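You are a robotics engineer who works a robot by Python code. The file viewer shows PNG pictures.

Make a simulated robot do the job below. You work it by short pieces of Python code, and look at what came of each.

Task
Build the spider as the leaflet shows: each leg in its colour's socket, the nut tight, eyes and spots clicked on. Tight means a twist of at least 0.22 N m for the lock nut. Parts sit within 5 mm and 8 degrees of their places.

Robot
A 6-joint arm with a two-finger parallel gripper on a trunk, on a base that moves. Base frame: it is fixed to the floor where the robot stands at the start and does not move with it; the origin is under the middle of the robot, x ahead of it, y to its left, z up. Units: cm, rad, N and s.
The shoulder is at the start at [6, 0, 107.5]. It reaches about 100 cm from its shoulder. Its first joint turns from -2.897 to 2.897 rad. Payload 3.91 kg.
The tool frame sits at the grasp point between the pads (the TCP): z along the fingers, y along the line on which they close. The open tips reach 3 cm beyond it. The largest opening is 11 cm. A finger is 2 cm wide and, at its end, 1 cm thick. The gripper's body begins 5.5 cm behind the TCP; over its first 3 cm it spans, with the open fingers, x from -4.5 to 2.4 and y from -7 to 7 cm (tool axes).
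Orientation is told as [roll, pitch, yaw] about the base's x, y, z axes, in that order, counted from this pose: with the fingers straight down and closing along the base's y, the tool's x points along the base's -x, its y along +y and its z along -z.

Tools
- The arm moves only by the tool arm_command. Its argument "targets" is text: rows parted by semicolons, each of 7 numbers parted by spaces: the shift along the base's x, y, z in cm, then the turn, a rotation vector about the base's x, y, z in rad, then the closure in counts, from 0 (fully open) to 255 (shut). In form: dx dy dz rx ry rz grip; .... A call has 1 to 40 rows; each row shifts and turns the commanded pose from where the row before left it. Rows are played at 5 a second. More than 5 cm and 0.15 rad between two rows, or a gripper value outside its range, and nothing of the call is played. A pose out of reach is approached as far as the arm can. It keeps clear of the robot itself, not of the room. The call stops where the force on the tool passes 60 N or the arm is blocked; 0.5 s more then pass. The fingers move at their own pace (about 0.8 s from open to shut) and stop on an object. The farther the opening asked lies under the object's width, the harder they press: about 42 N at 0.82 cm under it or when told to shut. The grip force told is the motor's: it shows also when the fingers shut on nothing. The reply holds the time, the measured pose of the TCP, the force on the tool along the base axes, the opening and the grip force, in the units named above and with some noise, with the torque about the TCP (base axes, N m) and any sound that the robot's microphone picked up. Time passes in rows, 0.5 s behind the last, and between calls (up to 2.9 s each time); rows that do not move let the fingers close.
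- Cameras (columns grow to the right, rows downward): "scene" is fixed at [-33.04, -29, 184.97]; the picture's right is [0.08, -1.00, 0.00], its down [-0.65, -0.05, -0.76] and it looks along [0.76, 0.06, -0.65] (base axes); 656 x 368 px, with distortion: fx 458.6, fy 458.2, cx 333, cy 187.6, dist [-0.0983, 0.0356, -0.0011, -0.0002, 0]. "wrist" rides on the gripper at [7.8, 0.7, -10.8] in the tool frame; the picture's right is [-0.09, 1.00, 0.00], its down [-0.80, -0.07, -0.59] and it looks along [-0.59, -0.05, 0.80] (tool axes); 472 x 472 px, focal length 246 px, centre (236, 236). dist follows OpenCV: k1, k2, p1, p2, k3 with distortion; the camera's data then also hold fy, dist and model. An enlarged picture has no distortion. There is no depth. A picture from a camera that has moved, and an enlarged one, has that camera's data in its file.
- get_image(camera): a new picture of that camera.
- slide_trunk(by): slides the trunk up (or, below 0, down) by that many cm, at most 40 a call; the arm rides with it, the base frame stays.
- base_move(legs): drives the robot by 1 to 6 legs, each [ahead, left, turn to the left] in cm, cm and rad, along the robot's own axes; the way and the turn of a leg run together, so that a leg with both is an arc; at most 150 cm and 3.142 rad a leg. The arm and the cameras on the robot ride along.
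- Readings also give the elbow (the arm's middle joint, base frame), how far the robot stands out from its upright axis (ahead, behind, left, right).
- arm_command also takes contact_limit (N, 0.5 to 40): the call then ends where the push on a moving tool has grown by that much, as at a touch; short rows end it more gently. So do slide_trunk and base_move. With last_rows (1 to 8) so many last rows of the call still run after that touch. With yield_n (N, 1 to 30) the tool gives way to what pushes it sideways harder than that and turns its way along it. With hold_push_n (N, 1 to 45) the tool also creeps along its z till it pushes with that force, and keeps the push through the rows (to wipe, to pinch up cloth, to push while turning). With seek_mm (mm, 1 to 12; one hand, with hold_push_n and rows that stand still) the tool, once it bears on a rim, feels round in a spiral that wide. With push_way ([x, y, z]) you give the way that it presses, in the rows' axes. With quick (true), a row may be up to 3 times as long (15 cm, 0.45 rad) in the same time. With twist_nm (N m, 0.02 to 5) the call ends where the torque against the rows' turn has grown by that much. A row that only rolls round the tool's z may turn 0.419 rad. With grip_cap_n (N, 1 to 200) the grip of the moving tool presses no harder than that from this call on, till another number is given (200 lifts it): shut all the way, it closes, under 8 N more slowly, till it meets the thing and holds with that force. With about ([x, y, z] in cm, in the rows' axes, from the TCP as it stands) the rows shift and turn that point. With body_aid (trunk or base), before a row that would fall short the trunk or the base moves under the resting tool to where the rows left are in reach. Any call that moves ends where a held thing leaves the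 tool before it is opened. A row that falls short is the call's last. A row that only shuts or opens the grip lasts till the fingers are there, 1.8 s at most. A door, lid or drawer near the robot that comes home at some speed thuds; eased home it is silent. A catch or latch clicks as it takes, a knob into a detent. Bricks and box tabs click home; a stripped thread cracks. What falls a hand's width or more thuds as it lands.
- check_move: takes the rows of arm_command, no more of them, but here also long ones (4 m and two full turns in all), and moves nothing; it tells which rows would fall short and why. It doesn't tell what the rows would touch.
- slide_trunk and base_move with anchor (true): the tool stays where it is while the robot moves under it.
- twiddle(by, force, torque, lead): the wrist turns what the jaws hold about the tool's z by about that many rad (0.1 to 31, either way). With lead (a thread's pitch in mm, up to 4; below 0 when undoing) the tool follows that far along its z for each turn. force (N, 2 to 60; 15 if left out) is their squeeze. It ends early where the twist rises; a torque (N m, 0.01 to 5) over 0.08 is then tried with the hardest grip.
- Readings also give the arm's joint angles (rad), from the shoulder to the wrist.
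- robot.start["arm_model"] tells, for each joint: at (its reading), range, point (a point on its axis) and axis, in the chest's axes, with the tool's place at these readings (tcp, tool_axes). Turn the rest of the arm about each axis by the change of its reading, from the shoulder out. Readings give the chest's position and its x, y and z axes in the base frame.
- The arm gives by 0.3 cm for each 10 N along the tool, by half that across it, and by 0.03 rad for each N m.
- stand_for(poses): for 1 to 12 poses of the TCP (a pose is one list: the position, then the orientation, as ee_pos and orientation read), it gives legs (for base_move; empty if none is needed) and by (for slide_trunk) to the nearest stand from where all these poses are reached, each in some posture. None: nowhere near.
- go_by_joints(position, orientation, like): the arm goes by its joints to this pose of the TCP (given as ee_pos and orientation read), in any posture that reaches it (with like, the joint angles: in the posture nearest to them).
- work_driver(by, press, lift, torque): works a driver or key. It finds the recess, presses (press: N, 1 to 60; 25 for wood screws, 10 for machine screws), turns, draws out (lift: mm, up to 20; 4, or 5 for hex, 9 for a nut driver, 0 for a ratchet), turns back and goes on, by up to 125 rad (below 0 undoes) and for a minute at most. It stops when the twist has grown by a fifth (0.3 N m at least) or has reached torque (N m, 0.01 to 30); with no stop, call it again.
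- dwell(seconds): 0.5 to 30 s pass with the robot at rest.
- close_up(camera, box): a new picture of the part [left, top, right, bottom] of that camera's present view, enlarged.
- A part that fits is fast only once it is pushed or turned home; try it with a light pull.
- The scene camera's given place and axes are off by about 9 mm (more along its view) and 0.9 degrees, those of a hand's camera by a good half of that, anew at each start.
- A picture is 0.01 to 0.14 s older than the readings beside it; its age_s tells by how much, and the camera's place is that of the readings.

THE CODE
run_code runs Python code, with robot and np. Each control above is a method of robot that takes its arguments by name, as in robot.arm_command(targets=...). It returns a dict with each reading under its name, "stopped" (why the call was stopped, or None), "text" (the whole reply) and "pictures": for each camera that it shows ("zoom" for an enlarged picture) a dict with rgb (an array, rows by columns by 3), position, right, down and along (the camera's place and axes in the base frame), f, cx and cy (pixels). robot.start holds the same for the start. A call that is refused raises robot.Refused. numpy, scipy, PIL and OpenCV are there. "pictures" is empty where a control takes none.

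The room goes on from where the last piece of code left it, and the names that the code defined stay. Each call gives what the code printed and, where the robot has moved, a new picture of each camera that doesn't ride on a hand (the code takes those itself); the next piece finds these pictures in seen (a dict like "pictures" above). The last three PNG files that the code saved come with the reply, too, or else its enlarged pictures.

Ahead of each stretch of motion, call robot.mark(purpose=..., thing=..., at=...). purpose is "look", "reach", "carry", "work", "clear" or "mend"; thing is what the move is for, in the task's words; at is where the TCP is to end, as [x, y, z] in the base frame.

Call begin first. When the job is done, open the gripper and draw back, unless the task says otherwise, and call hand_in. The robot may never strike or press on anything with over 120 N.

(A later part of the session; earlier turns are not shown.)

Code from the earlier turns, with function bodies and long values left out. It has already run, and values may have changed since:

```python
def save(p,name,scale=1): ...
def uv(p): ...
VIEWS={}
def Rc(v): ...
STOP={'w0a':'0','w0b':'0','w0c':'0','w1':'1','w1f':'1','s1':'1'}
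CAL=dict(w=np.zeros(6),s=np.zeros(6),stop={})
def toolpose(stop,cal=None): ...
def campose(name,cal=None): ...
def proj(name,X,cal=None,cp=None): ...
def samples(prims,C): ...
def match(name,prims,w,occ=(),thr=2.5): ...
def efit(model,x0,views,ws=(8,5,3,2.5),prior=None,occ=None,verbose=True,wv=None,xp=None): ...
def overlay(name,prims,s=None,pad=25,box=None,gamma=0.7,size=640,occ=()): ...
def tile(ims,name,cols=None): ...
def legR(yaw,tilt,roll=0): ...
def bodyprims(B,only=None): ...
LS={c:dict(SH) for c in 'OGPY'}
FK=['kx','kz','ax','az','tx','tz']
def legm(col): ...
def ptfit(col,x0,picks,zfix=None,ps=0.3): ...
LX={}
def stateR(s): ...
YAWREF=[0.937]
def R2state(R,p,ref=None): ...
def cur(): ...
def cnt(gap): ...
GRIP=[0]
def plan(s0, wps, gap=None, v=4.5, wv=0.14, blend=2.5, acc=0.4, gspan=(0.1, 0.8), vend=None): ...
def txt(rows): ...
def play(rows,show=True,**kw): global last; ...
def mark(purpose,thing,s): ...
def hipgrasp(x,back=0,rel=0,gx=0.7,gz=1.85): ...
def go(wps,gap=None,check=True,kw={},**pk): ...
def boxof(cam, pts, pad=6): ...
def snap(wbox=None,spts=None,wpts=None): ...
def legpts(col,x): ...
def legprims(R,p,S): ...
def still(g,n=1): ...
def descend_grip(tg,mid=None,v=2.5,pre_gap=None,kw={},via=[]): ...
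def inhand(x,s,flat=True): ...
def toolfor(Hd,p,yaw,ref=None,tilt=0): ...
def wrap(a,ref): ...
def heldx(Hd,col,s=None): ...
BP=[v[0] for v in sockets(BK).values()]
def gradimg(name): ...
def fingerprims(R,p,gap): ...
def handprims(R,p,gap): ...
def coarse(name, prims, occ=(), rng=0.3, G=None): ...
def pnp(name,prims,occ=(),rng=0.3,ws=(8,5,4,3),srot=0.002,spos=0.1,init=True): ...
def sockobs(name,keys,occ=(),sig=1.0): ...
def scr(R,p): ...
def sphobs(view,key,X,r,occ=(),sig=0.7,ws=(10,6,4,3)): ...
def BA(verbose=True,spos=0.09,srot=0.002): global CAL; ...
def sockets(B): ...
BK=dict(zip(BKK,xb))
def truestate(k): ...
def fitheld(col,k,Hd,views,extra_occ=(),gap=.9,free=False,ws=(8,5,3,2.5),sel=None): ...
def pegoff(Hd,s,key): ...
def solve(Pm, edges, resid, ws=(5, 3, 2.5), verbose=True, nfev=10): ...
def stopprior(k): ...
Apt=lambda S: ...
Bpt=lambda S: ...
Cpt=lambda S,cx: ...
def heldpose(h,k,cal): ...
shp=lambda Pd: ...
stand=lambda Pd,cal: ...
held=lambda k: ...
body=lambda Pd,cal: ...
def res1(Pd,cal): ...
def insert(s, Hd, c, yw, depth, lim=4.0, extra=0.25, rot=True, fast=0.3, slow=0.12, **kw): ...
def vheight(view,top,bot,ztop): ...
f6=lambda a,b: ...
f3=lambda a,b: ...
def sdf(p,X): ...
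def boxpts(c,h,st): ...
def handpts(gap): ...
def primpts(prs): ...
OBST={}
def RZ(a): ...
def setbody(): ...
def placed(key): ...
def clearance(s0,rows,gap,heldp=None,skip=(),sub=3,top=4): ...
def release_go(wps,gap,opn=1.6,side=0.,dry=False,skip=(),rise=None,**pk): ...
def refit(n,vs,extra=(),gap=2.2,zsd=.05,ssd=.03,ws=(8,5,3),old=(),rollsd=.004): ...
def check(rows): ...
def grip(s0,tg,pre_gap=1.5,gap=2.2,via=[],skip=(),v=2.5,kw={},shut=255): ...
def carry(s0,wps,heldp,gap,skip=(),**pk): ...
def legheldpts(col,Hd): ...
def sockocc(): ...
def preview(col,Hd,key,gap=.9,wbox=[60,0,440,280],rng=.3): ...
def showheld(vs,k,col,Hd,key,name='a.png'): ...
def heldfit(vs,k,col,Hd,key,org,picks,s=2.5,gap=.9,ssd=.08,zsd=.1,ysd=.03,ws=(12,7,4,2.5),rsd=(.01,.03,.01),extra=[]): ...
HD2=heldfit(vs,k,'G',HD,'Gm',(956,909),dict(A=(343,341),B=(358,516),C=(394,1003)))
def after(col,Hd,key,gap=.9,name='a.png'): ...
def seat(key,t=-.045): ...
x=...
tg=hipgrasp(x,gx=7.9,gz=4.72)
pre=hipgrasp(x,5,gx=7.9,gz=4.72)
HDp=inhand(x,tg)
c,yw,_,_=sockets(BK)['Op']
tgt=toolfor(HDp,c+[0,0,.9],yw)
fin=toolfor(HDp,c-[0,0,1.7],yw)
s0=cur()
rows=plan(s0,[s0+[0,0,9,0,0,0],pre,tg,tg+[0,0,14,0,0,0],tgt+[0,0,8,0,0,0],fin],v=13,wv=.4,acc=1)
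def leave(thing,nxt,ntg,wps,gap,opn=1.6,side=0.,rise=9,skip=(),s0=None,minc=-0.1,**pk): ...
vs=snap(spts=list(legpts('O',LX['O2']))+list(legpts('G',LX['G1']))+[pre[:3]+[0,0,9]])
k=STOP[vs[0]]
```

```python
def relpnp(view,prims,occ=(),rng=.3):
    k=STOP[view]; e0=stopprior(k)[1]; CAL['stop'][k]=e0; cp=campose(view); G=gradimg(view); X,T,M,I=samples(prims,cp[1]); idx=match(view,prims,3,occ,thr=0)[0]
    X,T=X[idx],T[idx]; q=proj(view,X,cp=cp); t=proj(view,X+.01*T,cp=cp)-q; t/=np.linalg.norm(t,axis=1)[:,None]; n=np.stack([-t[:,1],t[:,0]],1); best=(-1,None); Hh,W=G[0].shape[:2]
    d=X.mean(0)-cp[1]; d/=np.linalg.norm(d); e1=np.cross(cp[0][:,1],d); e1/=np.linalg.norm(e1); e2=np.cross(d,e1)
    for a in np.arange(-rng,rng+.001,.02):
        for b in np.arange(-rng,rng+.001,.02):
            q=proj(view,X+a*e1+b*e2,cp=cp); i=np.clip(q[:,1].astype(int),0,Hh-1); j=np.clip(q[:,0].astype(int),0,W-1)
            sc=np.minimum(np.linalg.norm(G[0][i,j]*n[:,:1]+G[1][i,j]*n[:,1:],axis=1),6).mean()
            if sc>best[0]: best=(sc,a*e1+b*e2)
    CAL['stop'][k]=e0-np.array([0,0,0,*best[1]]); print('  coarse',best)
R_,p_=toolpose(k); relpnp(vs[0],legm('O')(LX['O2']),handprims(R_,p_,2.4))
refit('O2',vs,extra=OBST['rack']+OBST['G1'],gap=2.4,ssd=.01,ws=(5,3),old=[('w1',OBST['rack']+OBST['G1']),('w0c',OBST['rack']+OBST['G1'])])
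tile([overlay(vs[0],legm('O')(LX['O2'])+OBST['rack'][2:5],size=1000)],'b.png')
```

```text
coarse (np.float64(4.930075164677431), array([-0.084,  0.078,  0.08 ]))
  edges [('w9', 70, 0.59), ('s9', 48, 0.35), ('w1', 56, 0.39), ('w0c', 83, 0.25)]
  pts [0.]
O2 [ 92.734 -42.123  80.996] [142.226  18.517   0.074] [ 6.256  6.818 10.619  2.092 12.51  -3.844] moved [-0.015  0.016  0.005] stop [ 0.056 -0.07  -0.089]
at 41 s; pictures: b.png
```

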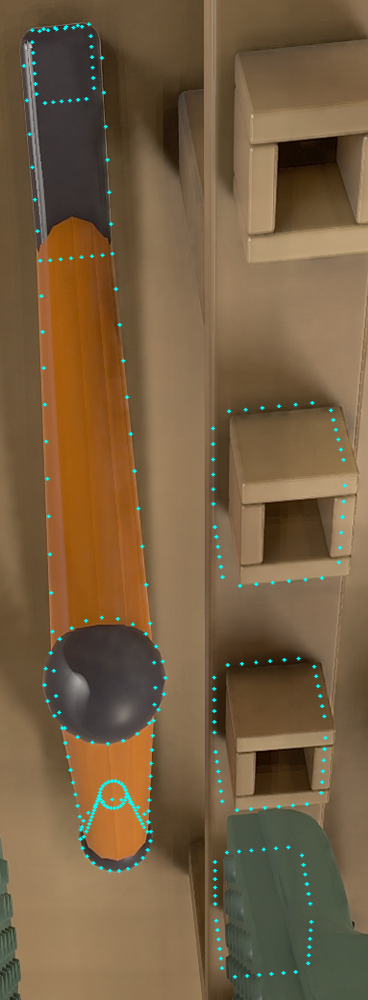

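```python
tg=hipgrasp(LX['O2'],gx=7.9,gz=4.66); r=grip(truestate(k),tg,pre_gap=1.75,gap=2.4)
HD=inhand(LX['O2'],tg,flat=False); print(HD)
vs=snap(wbox=[150,0,330,280],spts=list(legpts('O',LX['O2']))+[tg[:3]+[0,0,9]]); k=STOP[vs[0]]; CAL['stop'][k]=stopprior(k)[1]
R_,p_=toolpose(k); pr=legprims(R_@HD[0],p_+R_@HD[1],LS['O'])
tile([overlay(vs[0],pr,size=1000,pad=150),overlay(vs[1],legm('O')(LX['O2']),size=900,pad=60)],'a.png')
```

```text
clearance [('rack', (0.36, 4)), ('O2', (0.57, 2)), ('board', (6.73, 4)), ('P1', (7.31, 4))] of 5
t 43.8 stop None ee [88.78, -38.92, 90.84] [0.003, -0.325, 2.483] F [-0.1, 0.6, -0.7] T [0.0, -0.01, 0.0] gap 1.09 42.5 q [0.356, 1.019, 0.0, 1.066, 0.33, 1.187, -2.047] ['mean force: [-0.19, 0.12, 0.2]', "joints allow a turn about the tool's z of: [5.061, -0.873]"]
(array([[-1.   ,  0.   ,  0.   ],
       [-0.   ,  1.   , -0.001],
       [-0.   , -0.001, -1.   ]]), array([7.9  , 0.006, 7.66 ]))
snap ['w10', 's10']
at 44 s; pictures: scene, a.png
```

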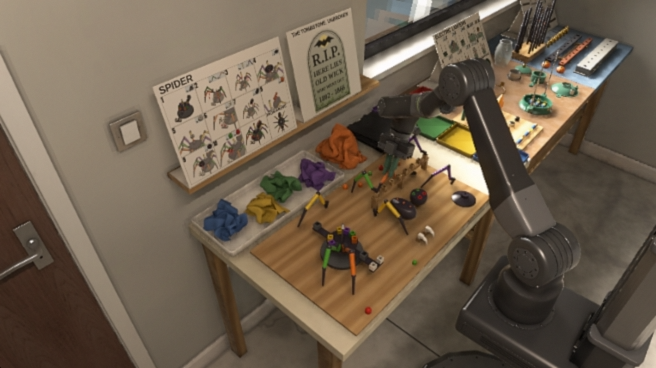

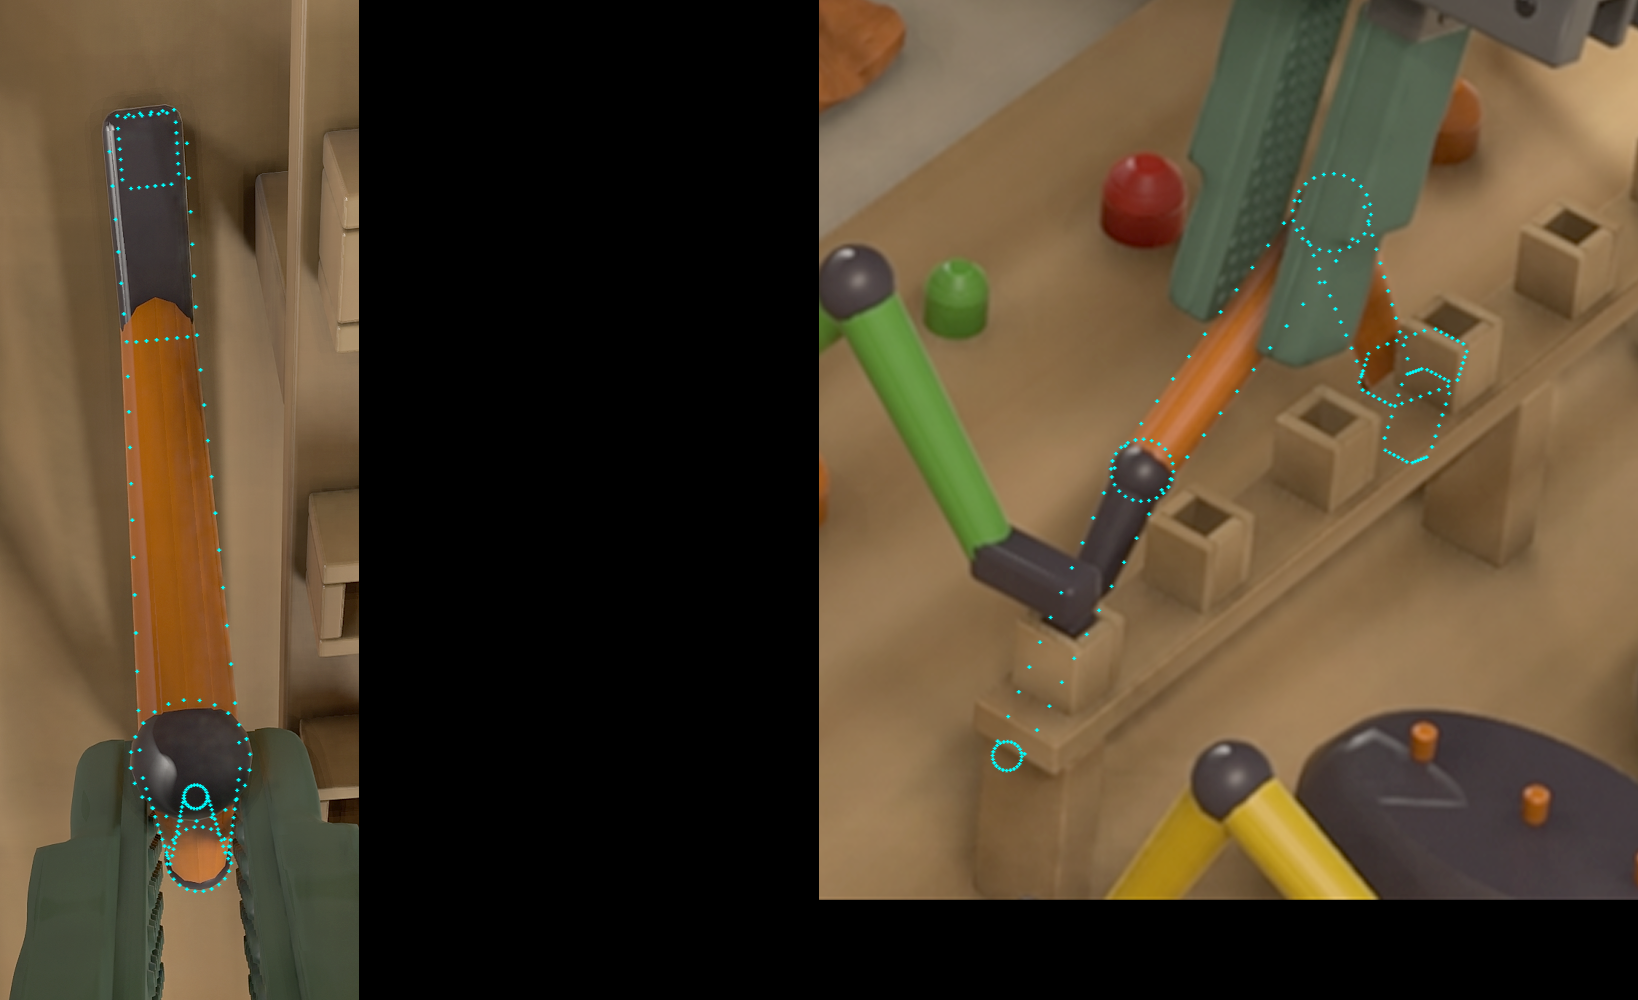

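```python
del OBST['O2']
c,yw,_,_=sockets(BK)['Op']; tgt=toolfor(HD,c+[0,0,.9],yw)
up=tg+[0,0,15,0,-.08,0]; ov=tgt+[0,0,8,0.1,0,0]; mid=(up+ov)/2; mid[2]=108.5; mid[4]=0.05
hp=legheldpts('O',HD)
rows=plan(tg,[up,mid,ov,tgt],blend=[4,8,3],vend=.25); o=clearance(tg,rows,1.1,hp,skip=['board'],top=6)
assert o[0][1][0]>0.3
mark('carry','orange leg',toolfor(HD,c-[0,0,1.6],yw))
carry(tg,[up,mid,ov,tgt],hp,1.1,skip=['board'],blend=[4,8,3],vend=.25)
vs,k=preview('O',HD,'Op',gap=1.1,wbox=[0,0,472,280]); showheld(vs,k,'O',HD,'Op'); save(VIEWS[vs[0]],'b.png',.5)
```

```text
clearance [('rack', (0.77, 1)), ('body', (0.9, 34)), ('G1', (1.64, 2)), ('bolt', (2.8, 33)), ('Om', (3.24, 34)), ('Gm', (4.77, 34))] of 35
  clearance [('rack', (0.77, 1)), ('body', (0.9, 34)), ('G1', (1.64, 2)), ('bolt', (2.8, 33))] of 35
t 51.8 stop None ee [58.43, -36.42, 96.7] [-0.007, 0.0, -1.567] F [0.6, 0.3, 0.0] T [0.0, -0.01, 0.01] gap 1.09 42.0 q [-0.279, 0.559, 0.0, 1.812, 0.01, 0.773, 2.777] ["joints allow a turn about the tool's z of: [0.175, -5.76]"]
snap ['w11', 's11']
  pnp w11 n 160 med 0.45 rot [-33.476 -29.944  -5.241] pos [-0.482  0.596  0.3  ]
  peg in socket frame [-0.385 -0.163  0.919] angles zyx [-0.439 -1.927  1.321]
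box [1262, 154, 1542, 604] s 2.5
at 52 s; pictures: scene, a.png, b.png
```

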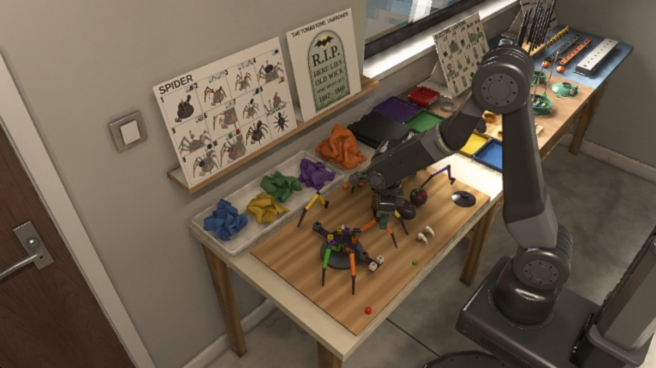

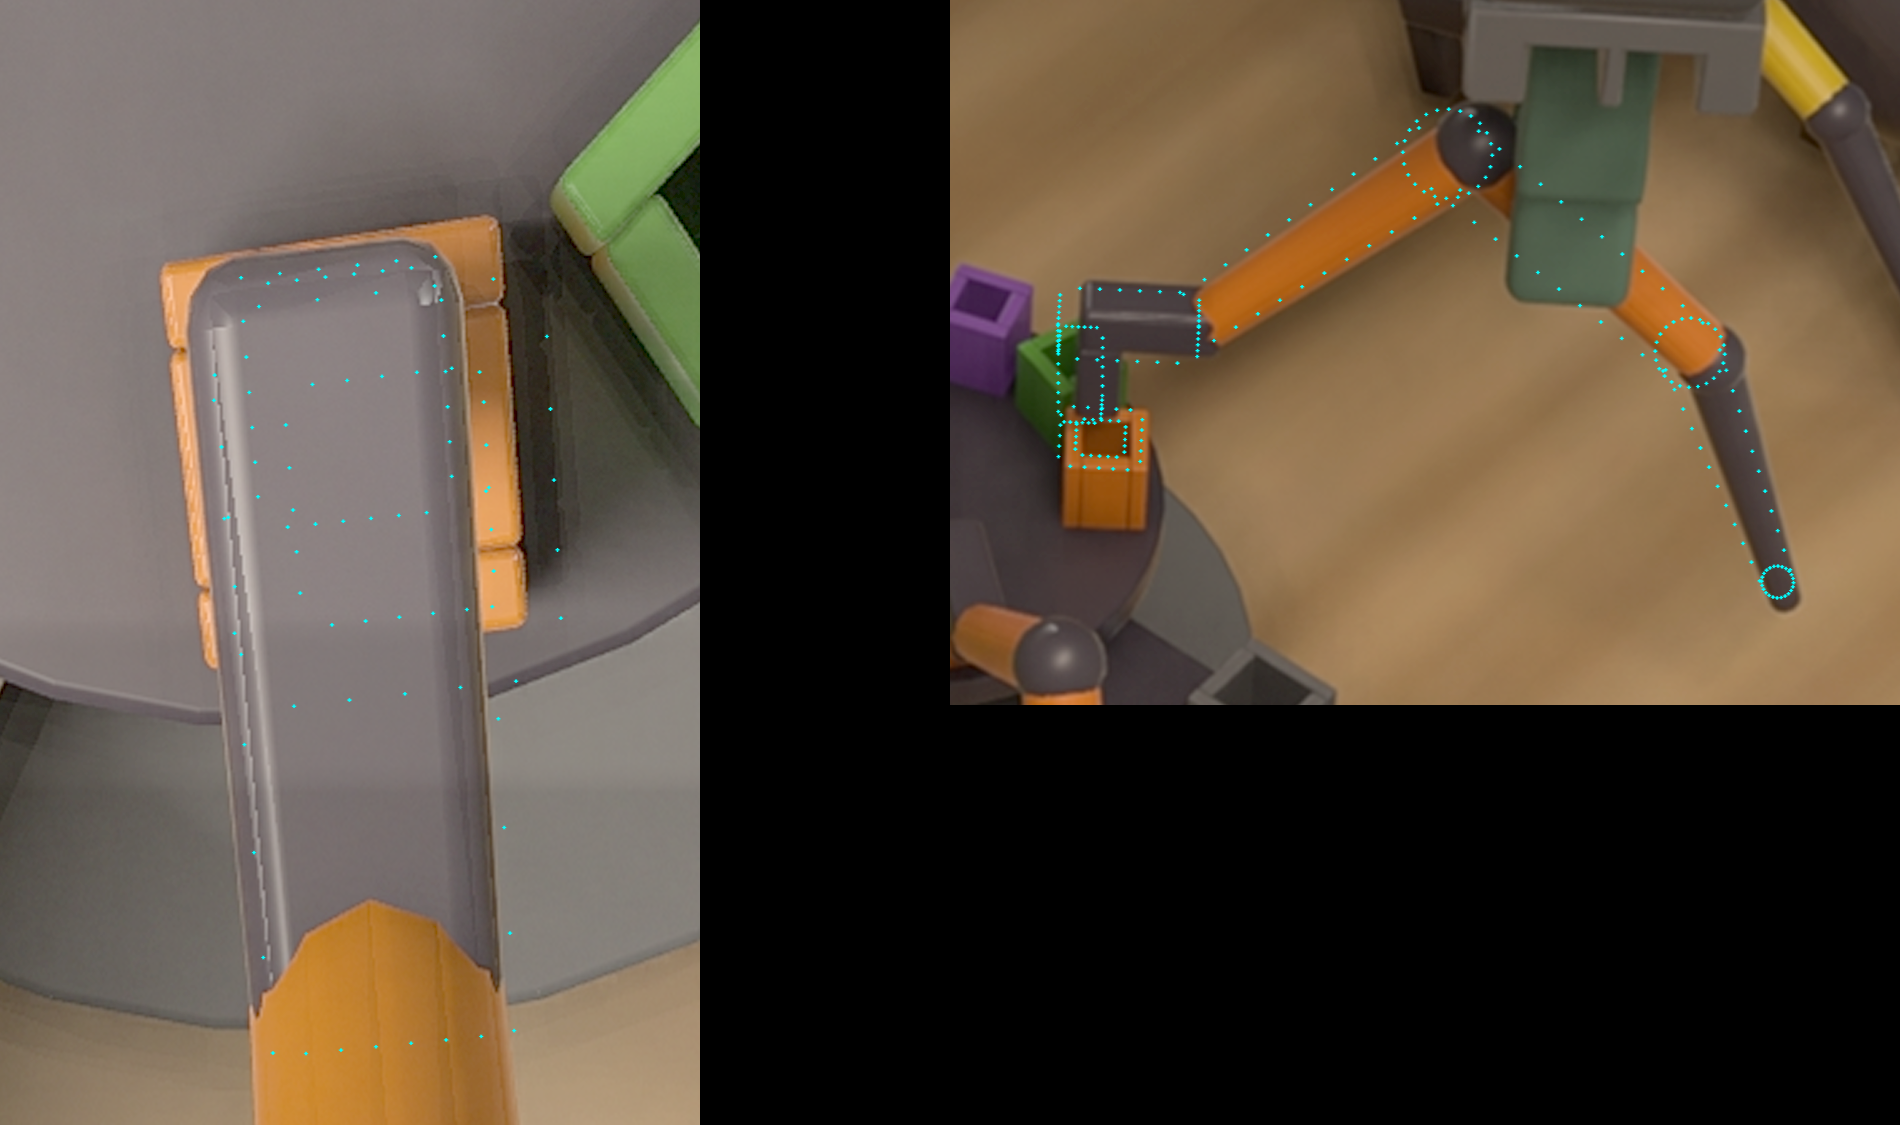

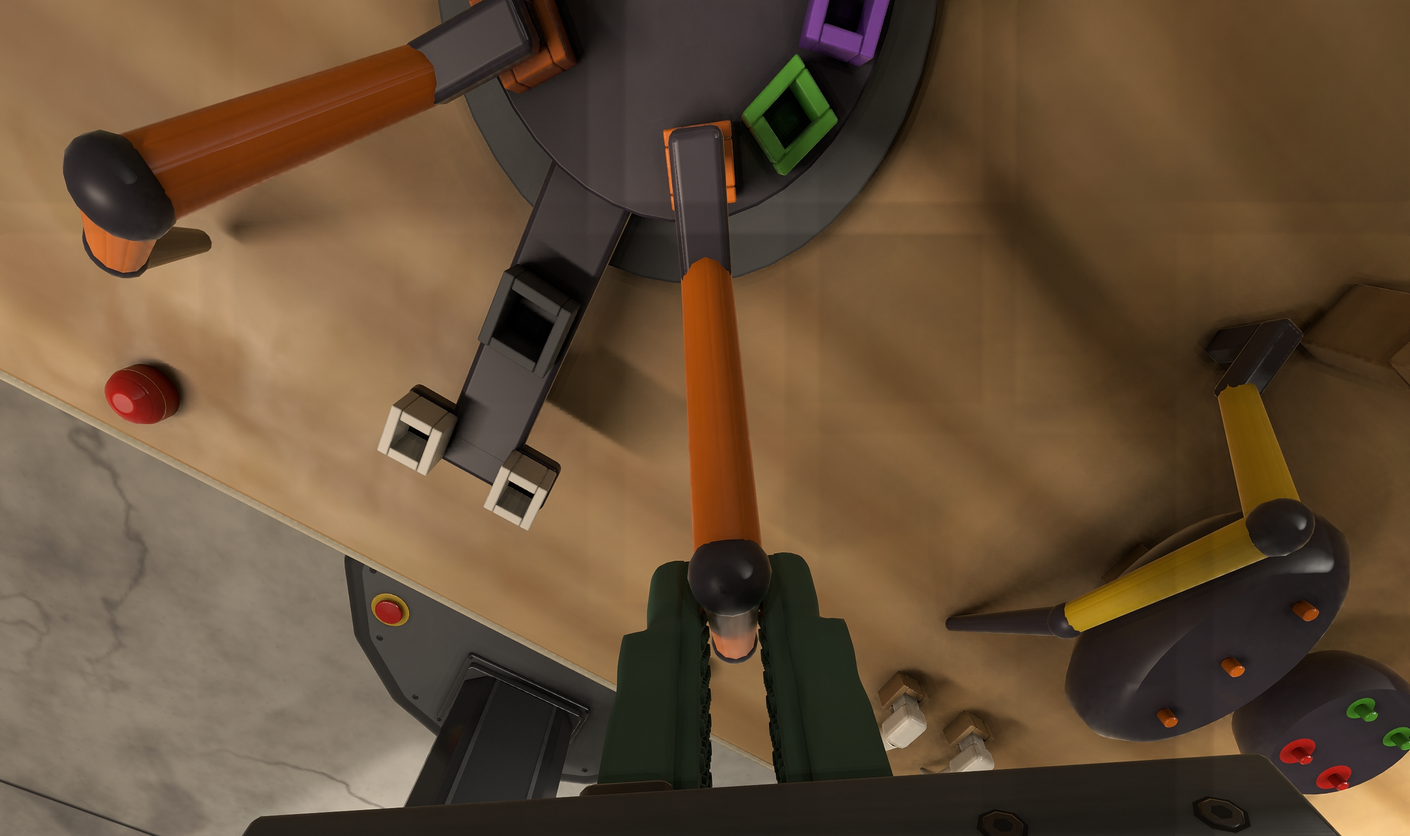

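```python
def bodyfit(view,occ=(),keys=None,ws=(7,4,3),apply=True):
    keys=keys or [q for q in sockets(BK) if q not in OBST]
    m=lambda x:bodyprims(dict(BK,x=x[0],y=x[1],yaw=x[2]),keys); x0=np.array([BK['x'],BK['y'],BK['yaw']])
    x=efit(m,x0,[view],ws=ws,prior=[.5,.5,.05],occ={view:list(occ)+sockocc()}); print('  body shift',view,x[:2]-x0[:2],np.degrees(x[2]-x0[2]))
    if apply: BK.update(x=x[0],y=x[1],yaw=x[2]); setbody()
    return x
CAL['stop'][k]=stopprior(k)[1]; R_,p_=toolpose(k); oc=handprims(R_,p_,1.1)+legprims(R_@HD[0],p_+R_@HD[1],LS['O'])
for v in ('s1','s4','s5','s6','s7','s8'): 
    o_=handprims(*toolpose(STOP[v]),1) ; bodyfit(v,o_,keys=['H','A','Fp','Fm','Ym','Pm','Op'],apply=False)
x=bodyfit(vs[1],oc,apply=False)
tile([overlay(vs[1],bodyprims(BK),size=1400,pad=30)],'a.png'); tile([overlay(vs[0],bodyprims(BK,['Op','Gp','Pp','H','Fp','Fm']),size=1100,pad=30)],'b.png')
```

```text
fit {'s1': (280, 0.18)}
  body shift s1 [-0.002 -0.002] 0.008981660729386885
  fit {'s4': (268, 0.18)}
  body shift s4 [ 0.002 -0.007] 0.030270807469677915
  fit {'s5': (259, 0.18)}
  body shift s5 [-0.001 -0.005] 0.022244305952660238
  fit {'s6': (280, 0.19)}
  body shift s6 [0.014 0.004] 0.03981723875631309
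  fit {'s7': (215, 0.19)}
  body shift s7 [0.01  0.004] 0.032404477848431014
  fit {'s8': (163, 0.18)}
  body shift s8 [-0.002 -0.007] 0.050197161273752504
  fit {'s11': (357, 0.17)}
  body shift s11 [-0.105 -0.118] 1.476312217067368
at 52 s; pictures: a.png, b.png
```

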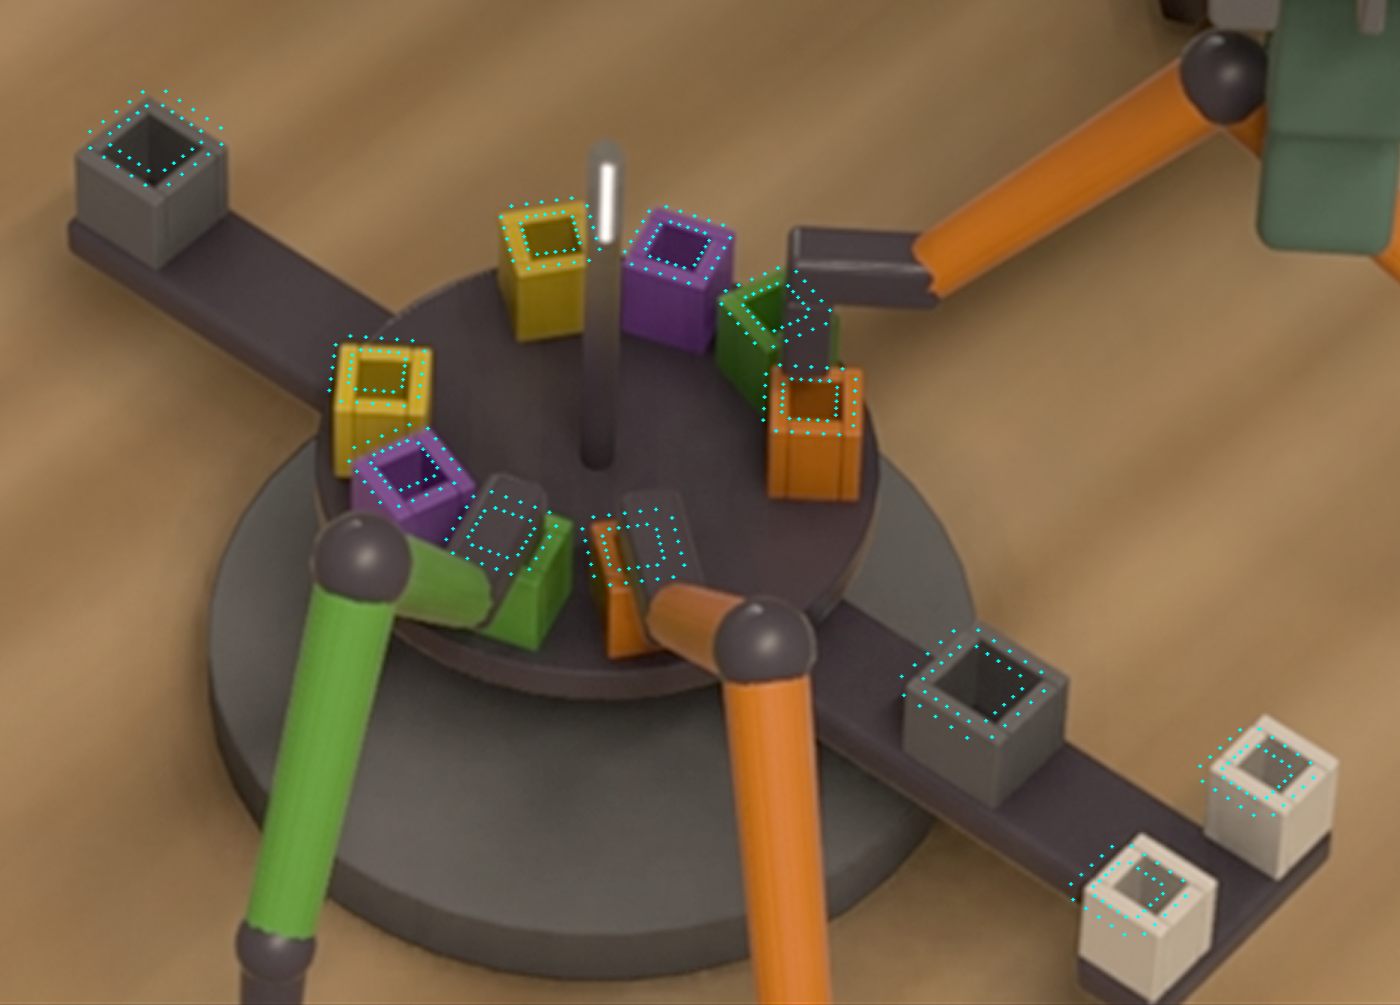

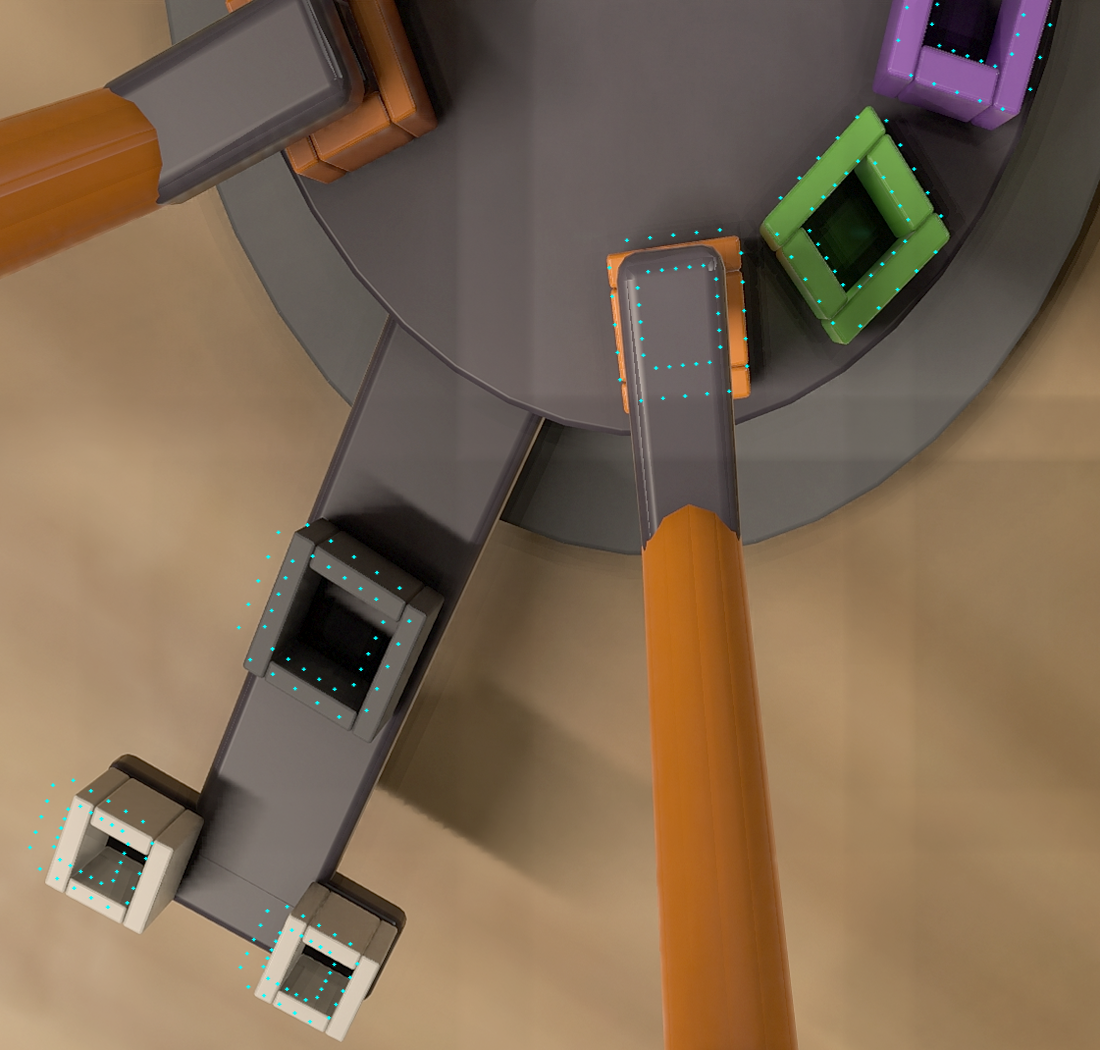

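```python
bodyfit(vs[1],oc); BOLT=OBST['bolt'][0]; seat('Om'); seat('Gm')
pnp(vs[0],bodyprims(BK,[q for q in sockets(BK) if q not in OBST]),oc+sockocc(),rng=.2)
R_,p_=toolpose(k); pegoff(HD,truestate(k),'Op')
HD2=heldfit(vs,k,'O',HD,'Op',(1262,154),dict(C=(371,901)),gap=1.1,ssd=.02,ysd=.1,zsd=.15,rsd=(.02,.03,.02),ws=(8,5,3,2.5),extra=[(vs[0],handprims(R_,p_,1.1),.5)])
showheld(vs,k,'O',HD2,'Op')
```

```text
fit {'s11': (357, 0.17)}
  body shift s11 [-0.105 -0.118] 1.476312217067368
  pnp w11 n 195 med 0.32 rot [-0.687  0.396 -0.439] pos [-0.025 -0.001  0.036]
  peg in socket frame [-0.157  0.038  0.908] angles zyx [-1.611 -0.046 -0.416]
  edges [('s11', 104, 0.2), ('w11', 58, 0.95)]
  pts [ 0.  -0.1  0.5]
  h [ 7.972 -0.077  7.624] [ 0.184 -0.009 -0.555] sd [0.007 0.011 0.018] [0.098 0.132 0.138] shape [ 6.256  6.82  10.627  2.093 12.517 -3.853] [ 0.005  0.003  0.006 -0.     0.005 -0.004]
  peg in socket frame [-0.232 -0.042  0.945] angles zyx [-1.427 -0.053 -1.045]
box [1253, 147, 1533, 597] s 2.5
at 52 s; pictures: a.png
```

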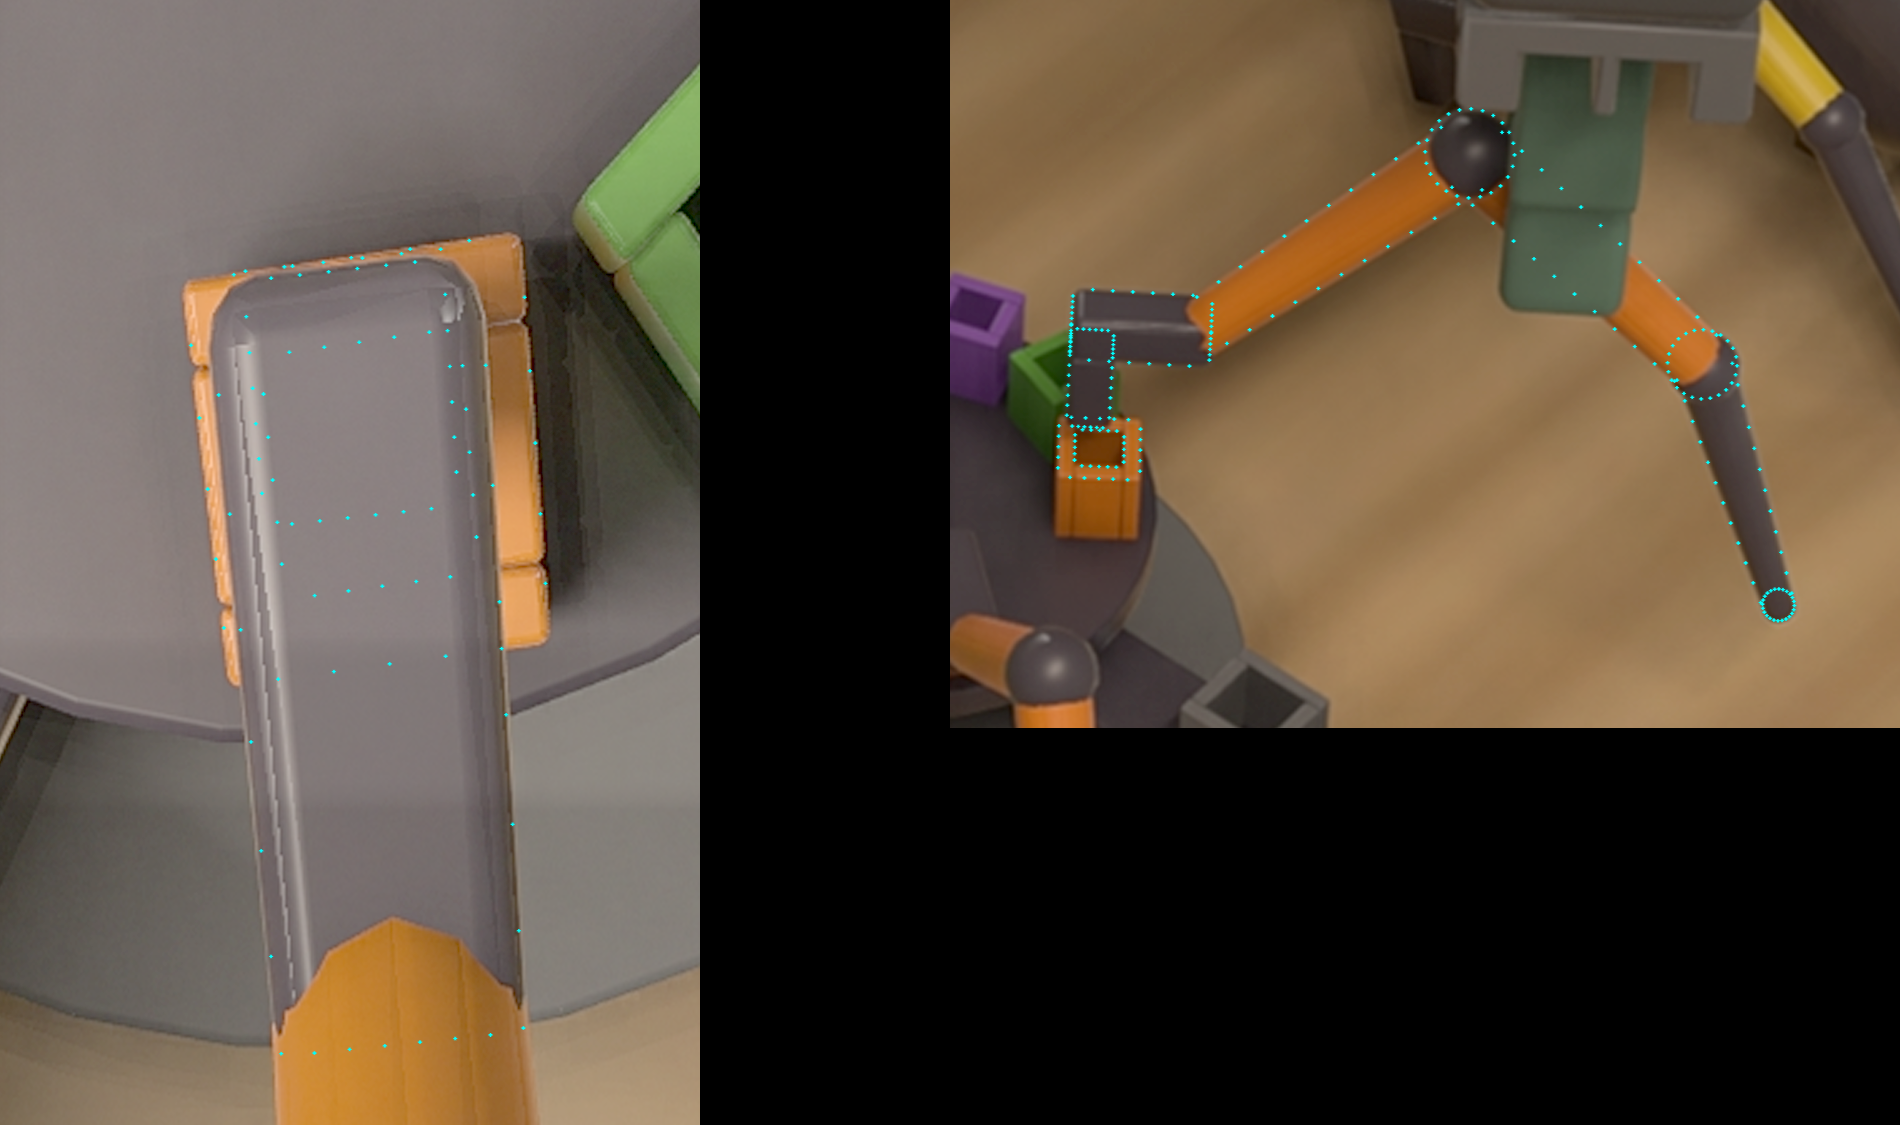

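```python
c,yw,_,_=sockets(BK)['Op']
r=insert(truestate(k),HD2,c,yw,1.6,lim=2.5,extra=.12,slow=.1)
def after(col,Hd,key,gap=.9,name='a.png',wbox=[60,0,440,280]):
    s=cur(); vs=snap(wbox=wbox,spts=list(legpts(col,heldx(Hd,col,s)))+BP+[s[:3]+[0,0,9]]); k=STOP[vs[0]]; CAL['stop'][k]=stopprior(k)[1]; R_,p_=toolpose(k)
    oc=handprims(R_,p_,gap)+legprims(R_@Hd[0],p_+R_@Hd[1],LS[col]); free=[q for q in sockets(BK) if q not in OBST and q!=key]; bodyfit(vs[1],oc,keys=free)
    pnp(vs[0],bodyprims(BK,free),oc+sockocc(),rng=.2); pegoff(Hd,truestate(k),key)
    R_,p_=toolpose(k); pr=legprims(R_@Hd[0],p_+R_@Hd[1],LS[col]); q=proj(vs[0],p_+R_@Hd[1])
    tile([overlay(vs[0],pr[:2],s=1.5,box=[q[0]-300,q[1]-200,q[0]+300,q[1]+350],gamma=.5),overlay(vs[1],pr,size=850,pad=60)],name); return vs,k
vs,k=after('O',HD2,'Op',1.1)
```

```text
insert d [ 0.109 -0.235 -0.007] rot [ 0.074 -1.044  1.427] h 0.94 rows 16
t 54.2 stop stopped in row 9: the force on the tool changed by as much as was asked; the commanded pose now lies on the row's line, as far along as the tool got ee [58.39, -36.52, 95.64] [0.018, 0.001, -1.547] F [1.1, 0.1, 0.3] T [0.1, -0.07, -0.08] gap 1.09 41.8 q [-0.29, 0.576, 0.0, 1.838, -0.023, 0.719, 2.791] ["joints allow a turn about the tool's z of: [0.175, -5.76]", "stopped in row 9: the force on the tool changed by as much as was asked; the commanded pose now lies on the row's line, as far along as the tool got"]
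  went 1.0738781449591528 of 2.544897272627813
snap ['w12', 's12']
  fit {'s12': (332, 0.15)}
  body shift s12 [-0.    -0.001] -0.0018001609565169734
  pnp w12 n 174 med 0.33 rot [-0.412  0.449 -1.438] pos [-0.1    0.015  0.031]
  peg in socket frame [-0.06  -0.051 -0.125] angles zyx [-0.164 -0.022  0.43 ]
at 54 s; pictures: scene, a.png
```

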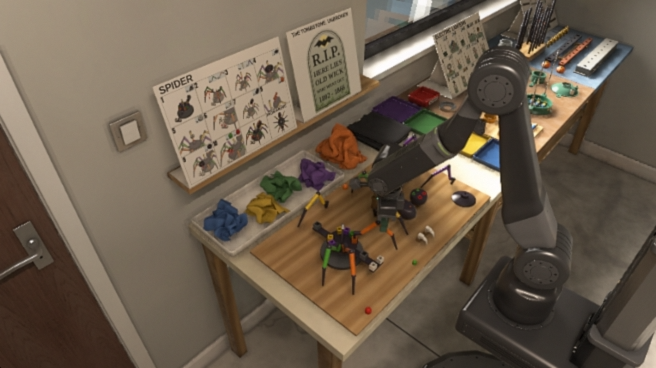

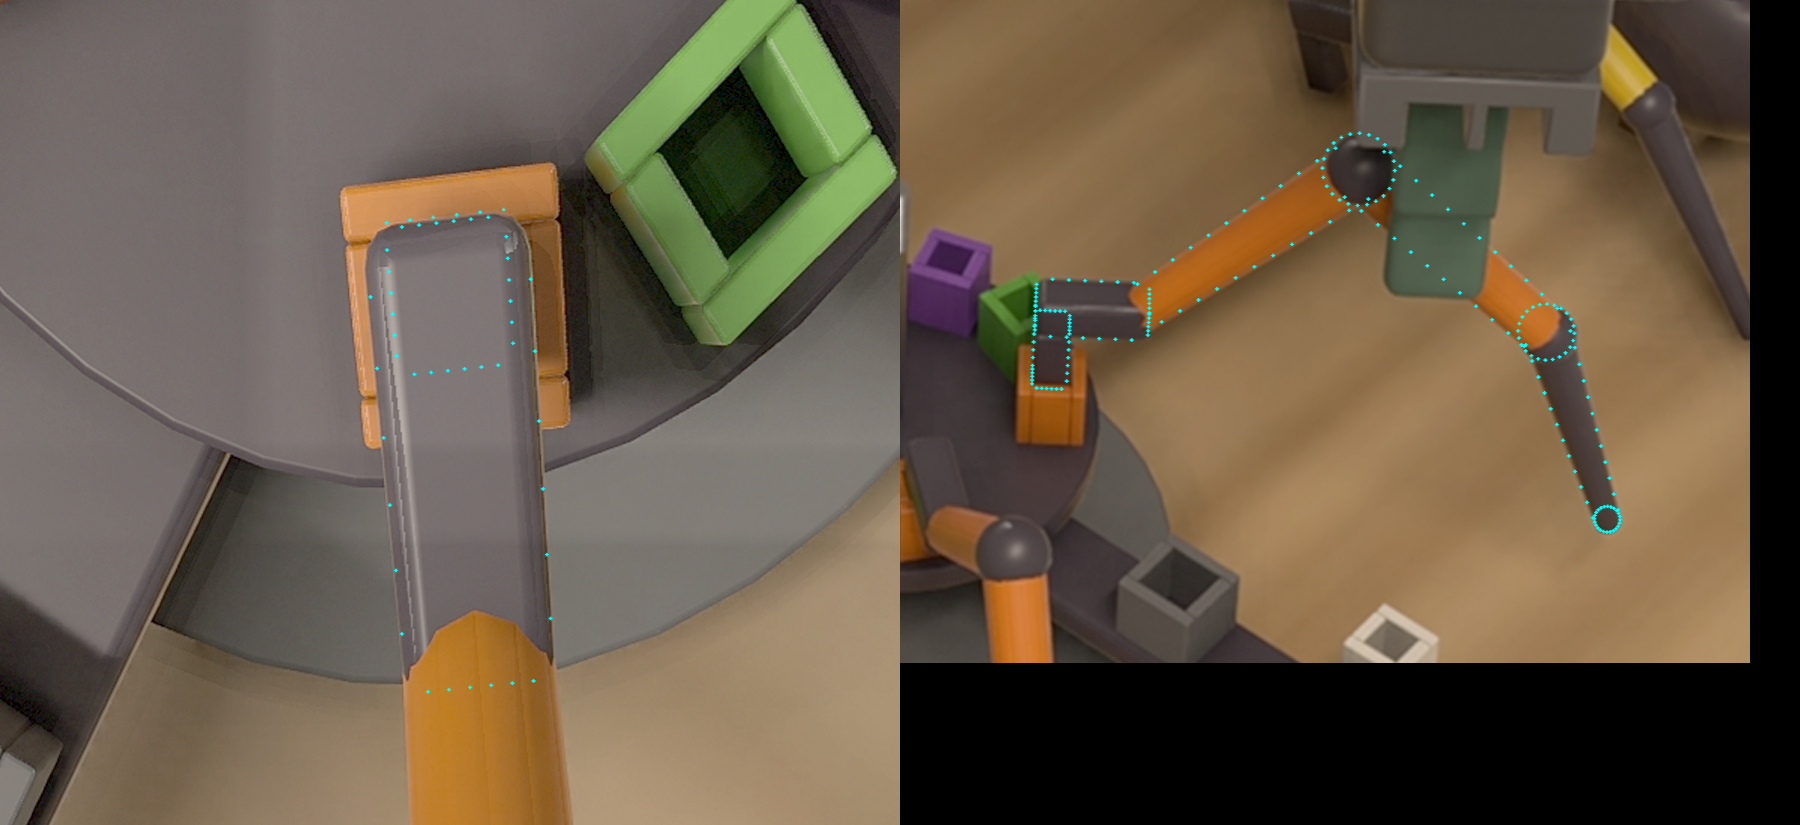

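```python
r=insert(truestate(k),HD2,c,yw,1.6,lim=3,extra=.15,slow=.1,rot=False,fast=.25)
vs,k=after('O',HD2,'Op',1.1)
```

```text
insert d [ 0.053 -0.057  0.   ] rot [0. 0. 0.] h -0.12 rows 13
t 57.1 stop stopped in row 12: the force on the tool changed by as much as was asked; the commanded pose now lies on the row's line, as far along as the tool got ee [58.53, -36.56, 94.18] [0.016, 0.003, -1.546] F [-0.9, 0.2, 1.0] T [0.09, 0.04, 0.02] gap 1.09 41.7 q [-0.286, 0.607, 0.0, 1.847, -0.021, 0.679, 2.782] ["joints allow a turn about the tool's z of: [0.175, -5.76]", "stopped in row 12: the force on the tool changed by as much as was asked; the commanded pose now lies on the row's line, as far along as the tool got"]
  went 1.434873844299645 of 1.475070102849989
snap ['w13', 's13']
  fit {'s13': (345, 0.14)}
  body shift s13 [ 0.001 -0.001] -0.0032609098784424427
  pnp w13 n 166 med 0.28 rot [-0.191  0.496 -1.37 ] pos [-0.094  0.051 -0.018]
  peg in socket frame [ 0.003 -0.014 -1.581] angles zyx [-0.064 -0.     0.229]
at 57 s; pictures: scene, a.png
```

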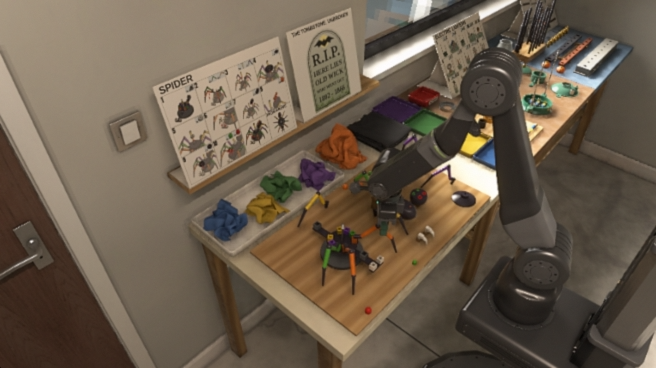

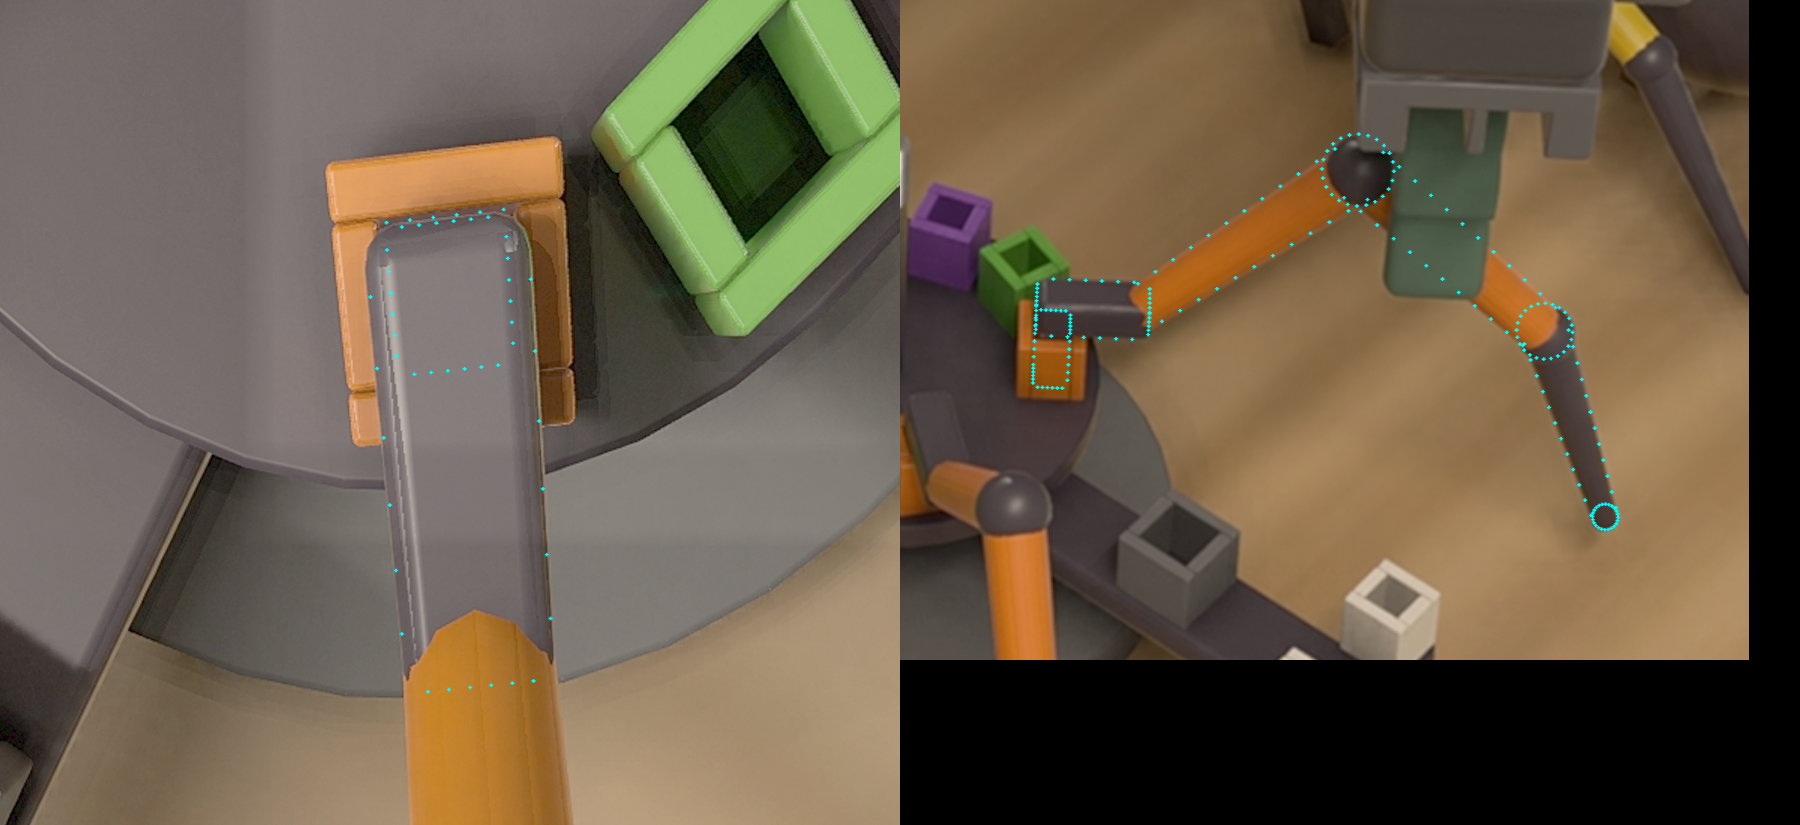

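```python
seat('Op')
x=LX['G1'].copy(); x[6:]=[LS['G'][q] for q in FK]; x[4]=-.02
LX['G1']=x=efit(legm('G'),x,['w1','sR','w0c','w9'],ws=(6,4,3,2.5),prior=[.3,.3,.3,.02,.03,.01]+[.03]*6,occ={'w1':handprims(*toolpose('1'),11),'w0c':handprims(*toolpose('0'),11),'w9':handprims(*toolpose('9'),2.4)})
print(x[:3],np.degrees(x[3:6]),x[6:]); OBST['G1']=legm('G')(x)
GX,GZ=2.85,2.15
tg=hipgrasp(x,gx=GX,gz=GZ); pre=hipgrasp(x,5.5,gx=GX,gz=GZ)
leave('orange leg','green leg',tg,[pre+[0,0,4.5,0,0,0],pre],2.4,opn=2.4,s0=truestate(k),rise=7.5)
def look_leg(n,extra=(),gap=2.4,old=(),zsd=.05,ssd=.03,more=[]):
    s=cur(); vs=snap(spts=list(legpts(n[0],LX[n]))+[s[:3]+[0,0,9]]+list(more)); k=STOP[vs[0]]; CAL['stop'][k]=stopprior(k)[1]; R_,p_=toolpose(k)
    relpnp(vs[0],legm(n[0])(LX[n]),handprims(R_,p_,gap)+list(extra)); refit(n,vs,extra=extra,gap=gap,ssd=ssd,zsd=zsd,ws=(6,4,3),old=old)
    save(VIEWS[vs[0]],'a.png',0.45); tile([overlay(v,legm(n[0])(LX[n]),size=850) for v in vs],'b.png'); return vs,k
vs,k=look_leg('G1',OBST['rack'],old=[('w1',handprims(*toolpose('1'),11)+OBST['rack']),('w0c',handprims(*toolpose('0'),11)+OBST['rack'])])
```

```text
fit {'w1': (53, 0.56), 'sR': (114, 0.32), 'w0c': (59, 0.54), 'w9': (50, 0.39)}
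[ 79.263 -34.909  86.076] [52.409 -0.35   0.052] [ 5.431  6.64   8.916  1.751 10.208 -4.294]
  clearance [('Op', (0.47, 0)), ('G1', (1.47, 20)), ('body', (5.58, 0)), ('rack', (6.18, 20))] of 21
t 62.7 stop None ee [80.91, -32.56, 96.77] [0.002, 0.014, 0.916] F [0.2, -0.3, 0.0] T [-0.01, -0.05, 0.03] gap 2.39 0.2 q [0.079, 0.845, 0.0, 1.253, 0.002, 1.056, -0.058] ["joints allow a turn about the tool's z of: [2.967, -2.967]"]
rows 21 err [ 0.024 -0.104 -0.066] [ 0.05  -0.362  0.075]
snap ['w14', 's14']
  coarse (np.float64(5.376409968864306), array([-0.013,  0.135,  0.041]))
  edges [('w14', 62, 0.54), ('s14', 86, 0.3), ('w1', 49, 0.67), ('w0c', 43, 0.34)]
  pts [0.]
G1 [ 79.265 -34.906  86.088] [52.381 -0.214 -0.071] [ 5.44   6.649  8.905  1.748 10.209 -4.289] moved [0.002 0.004 0.011] stop [-0.035 -0.02   0.009]
at 63 s; pictures: scene, a.png, b.png
```

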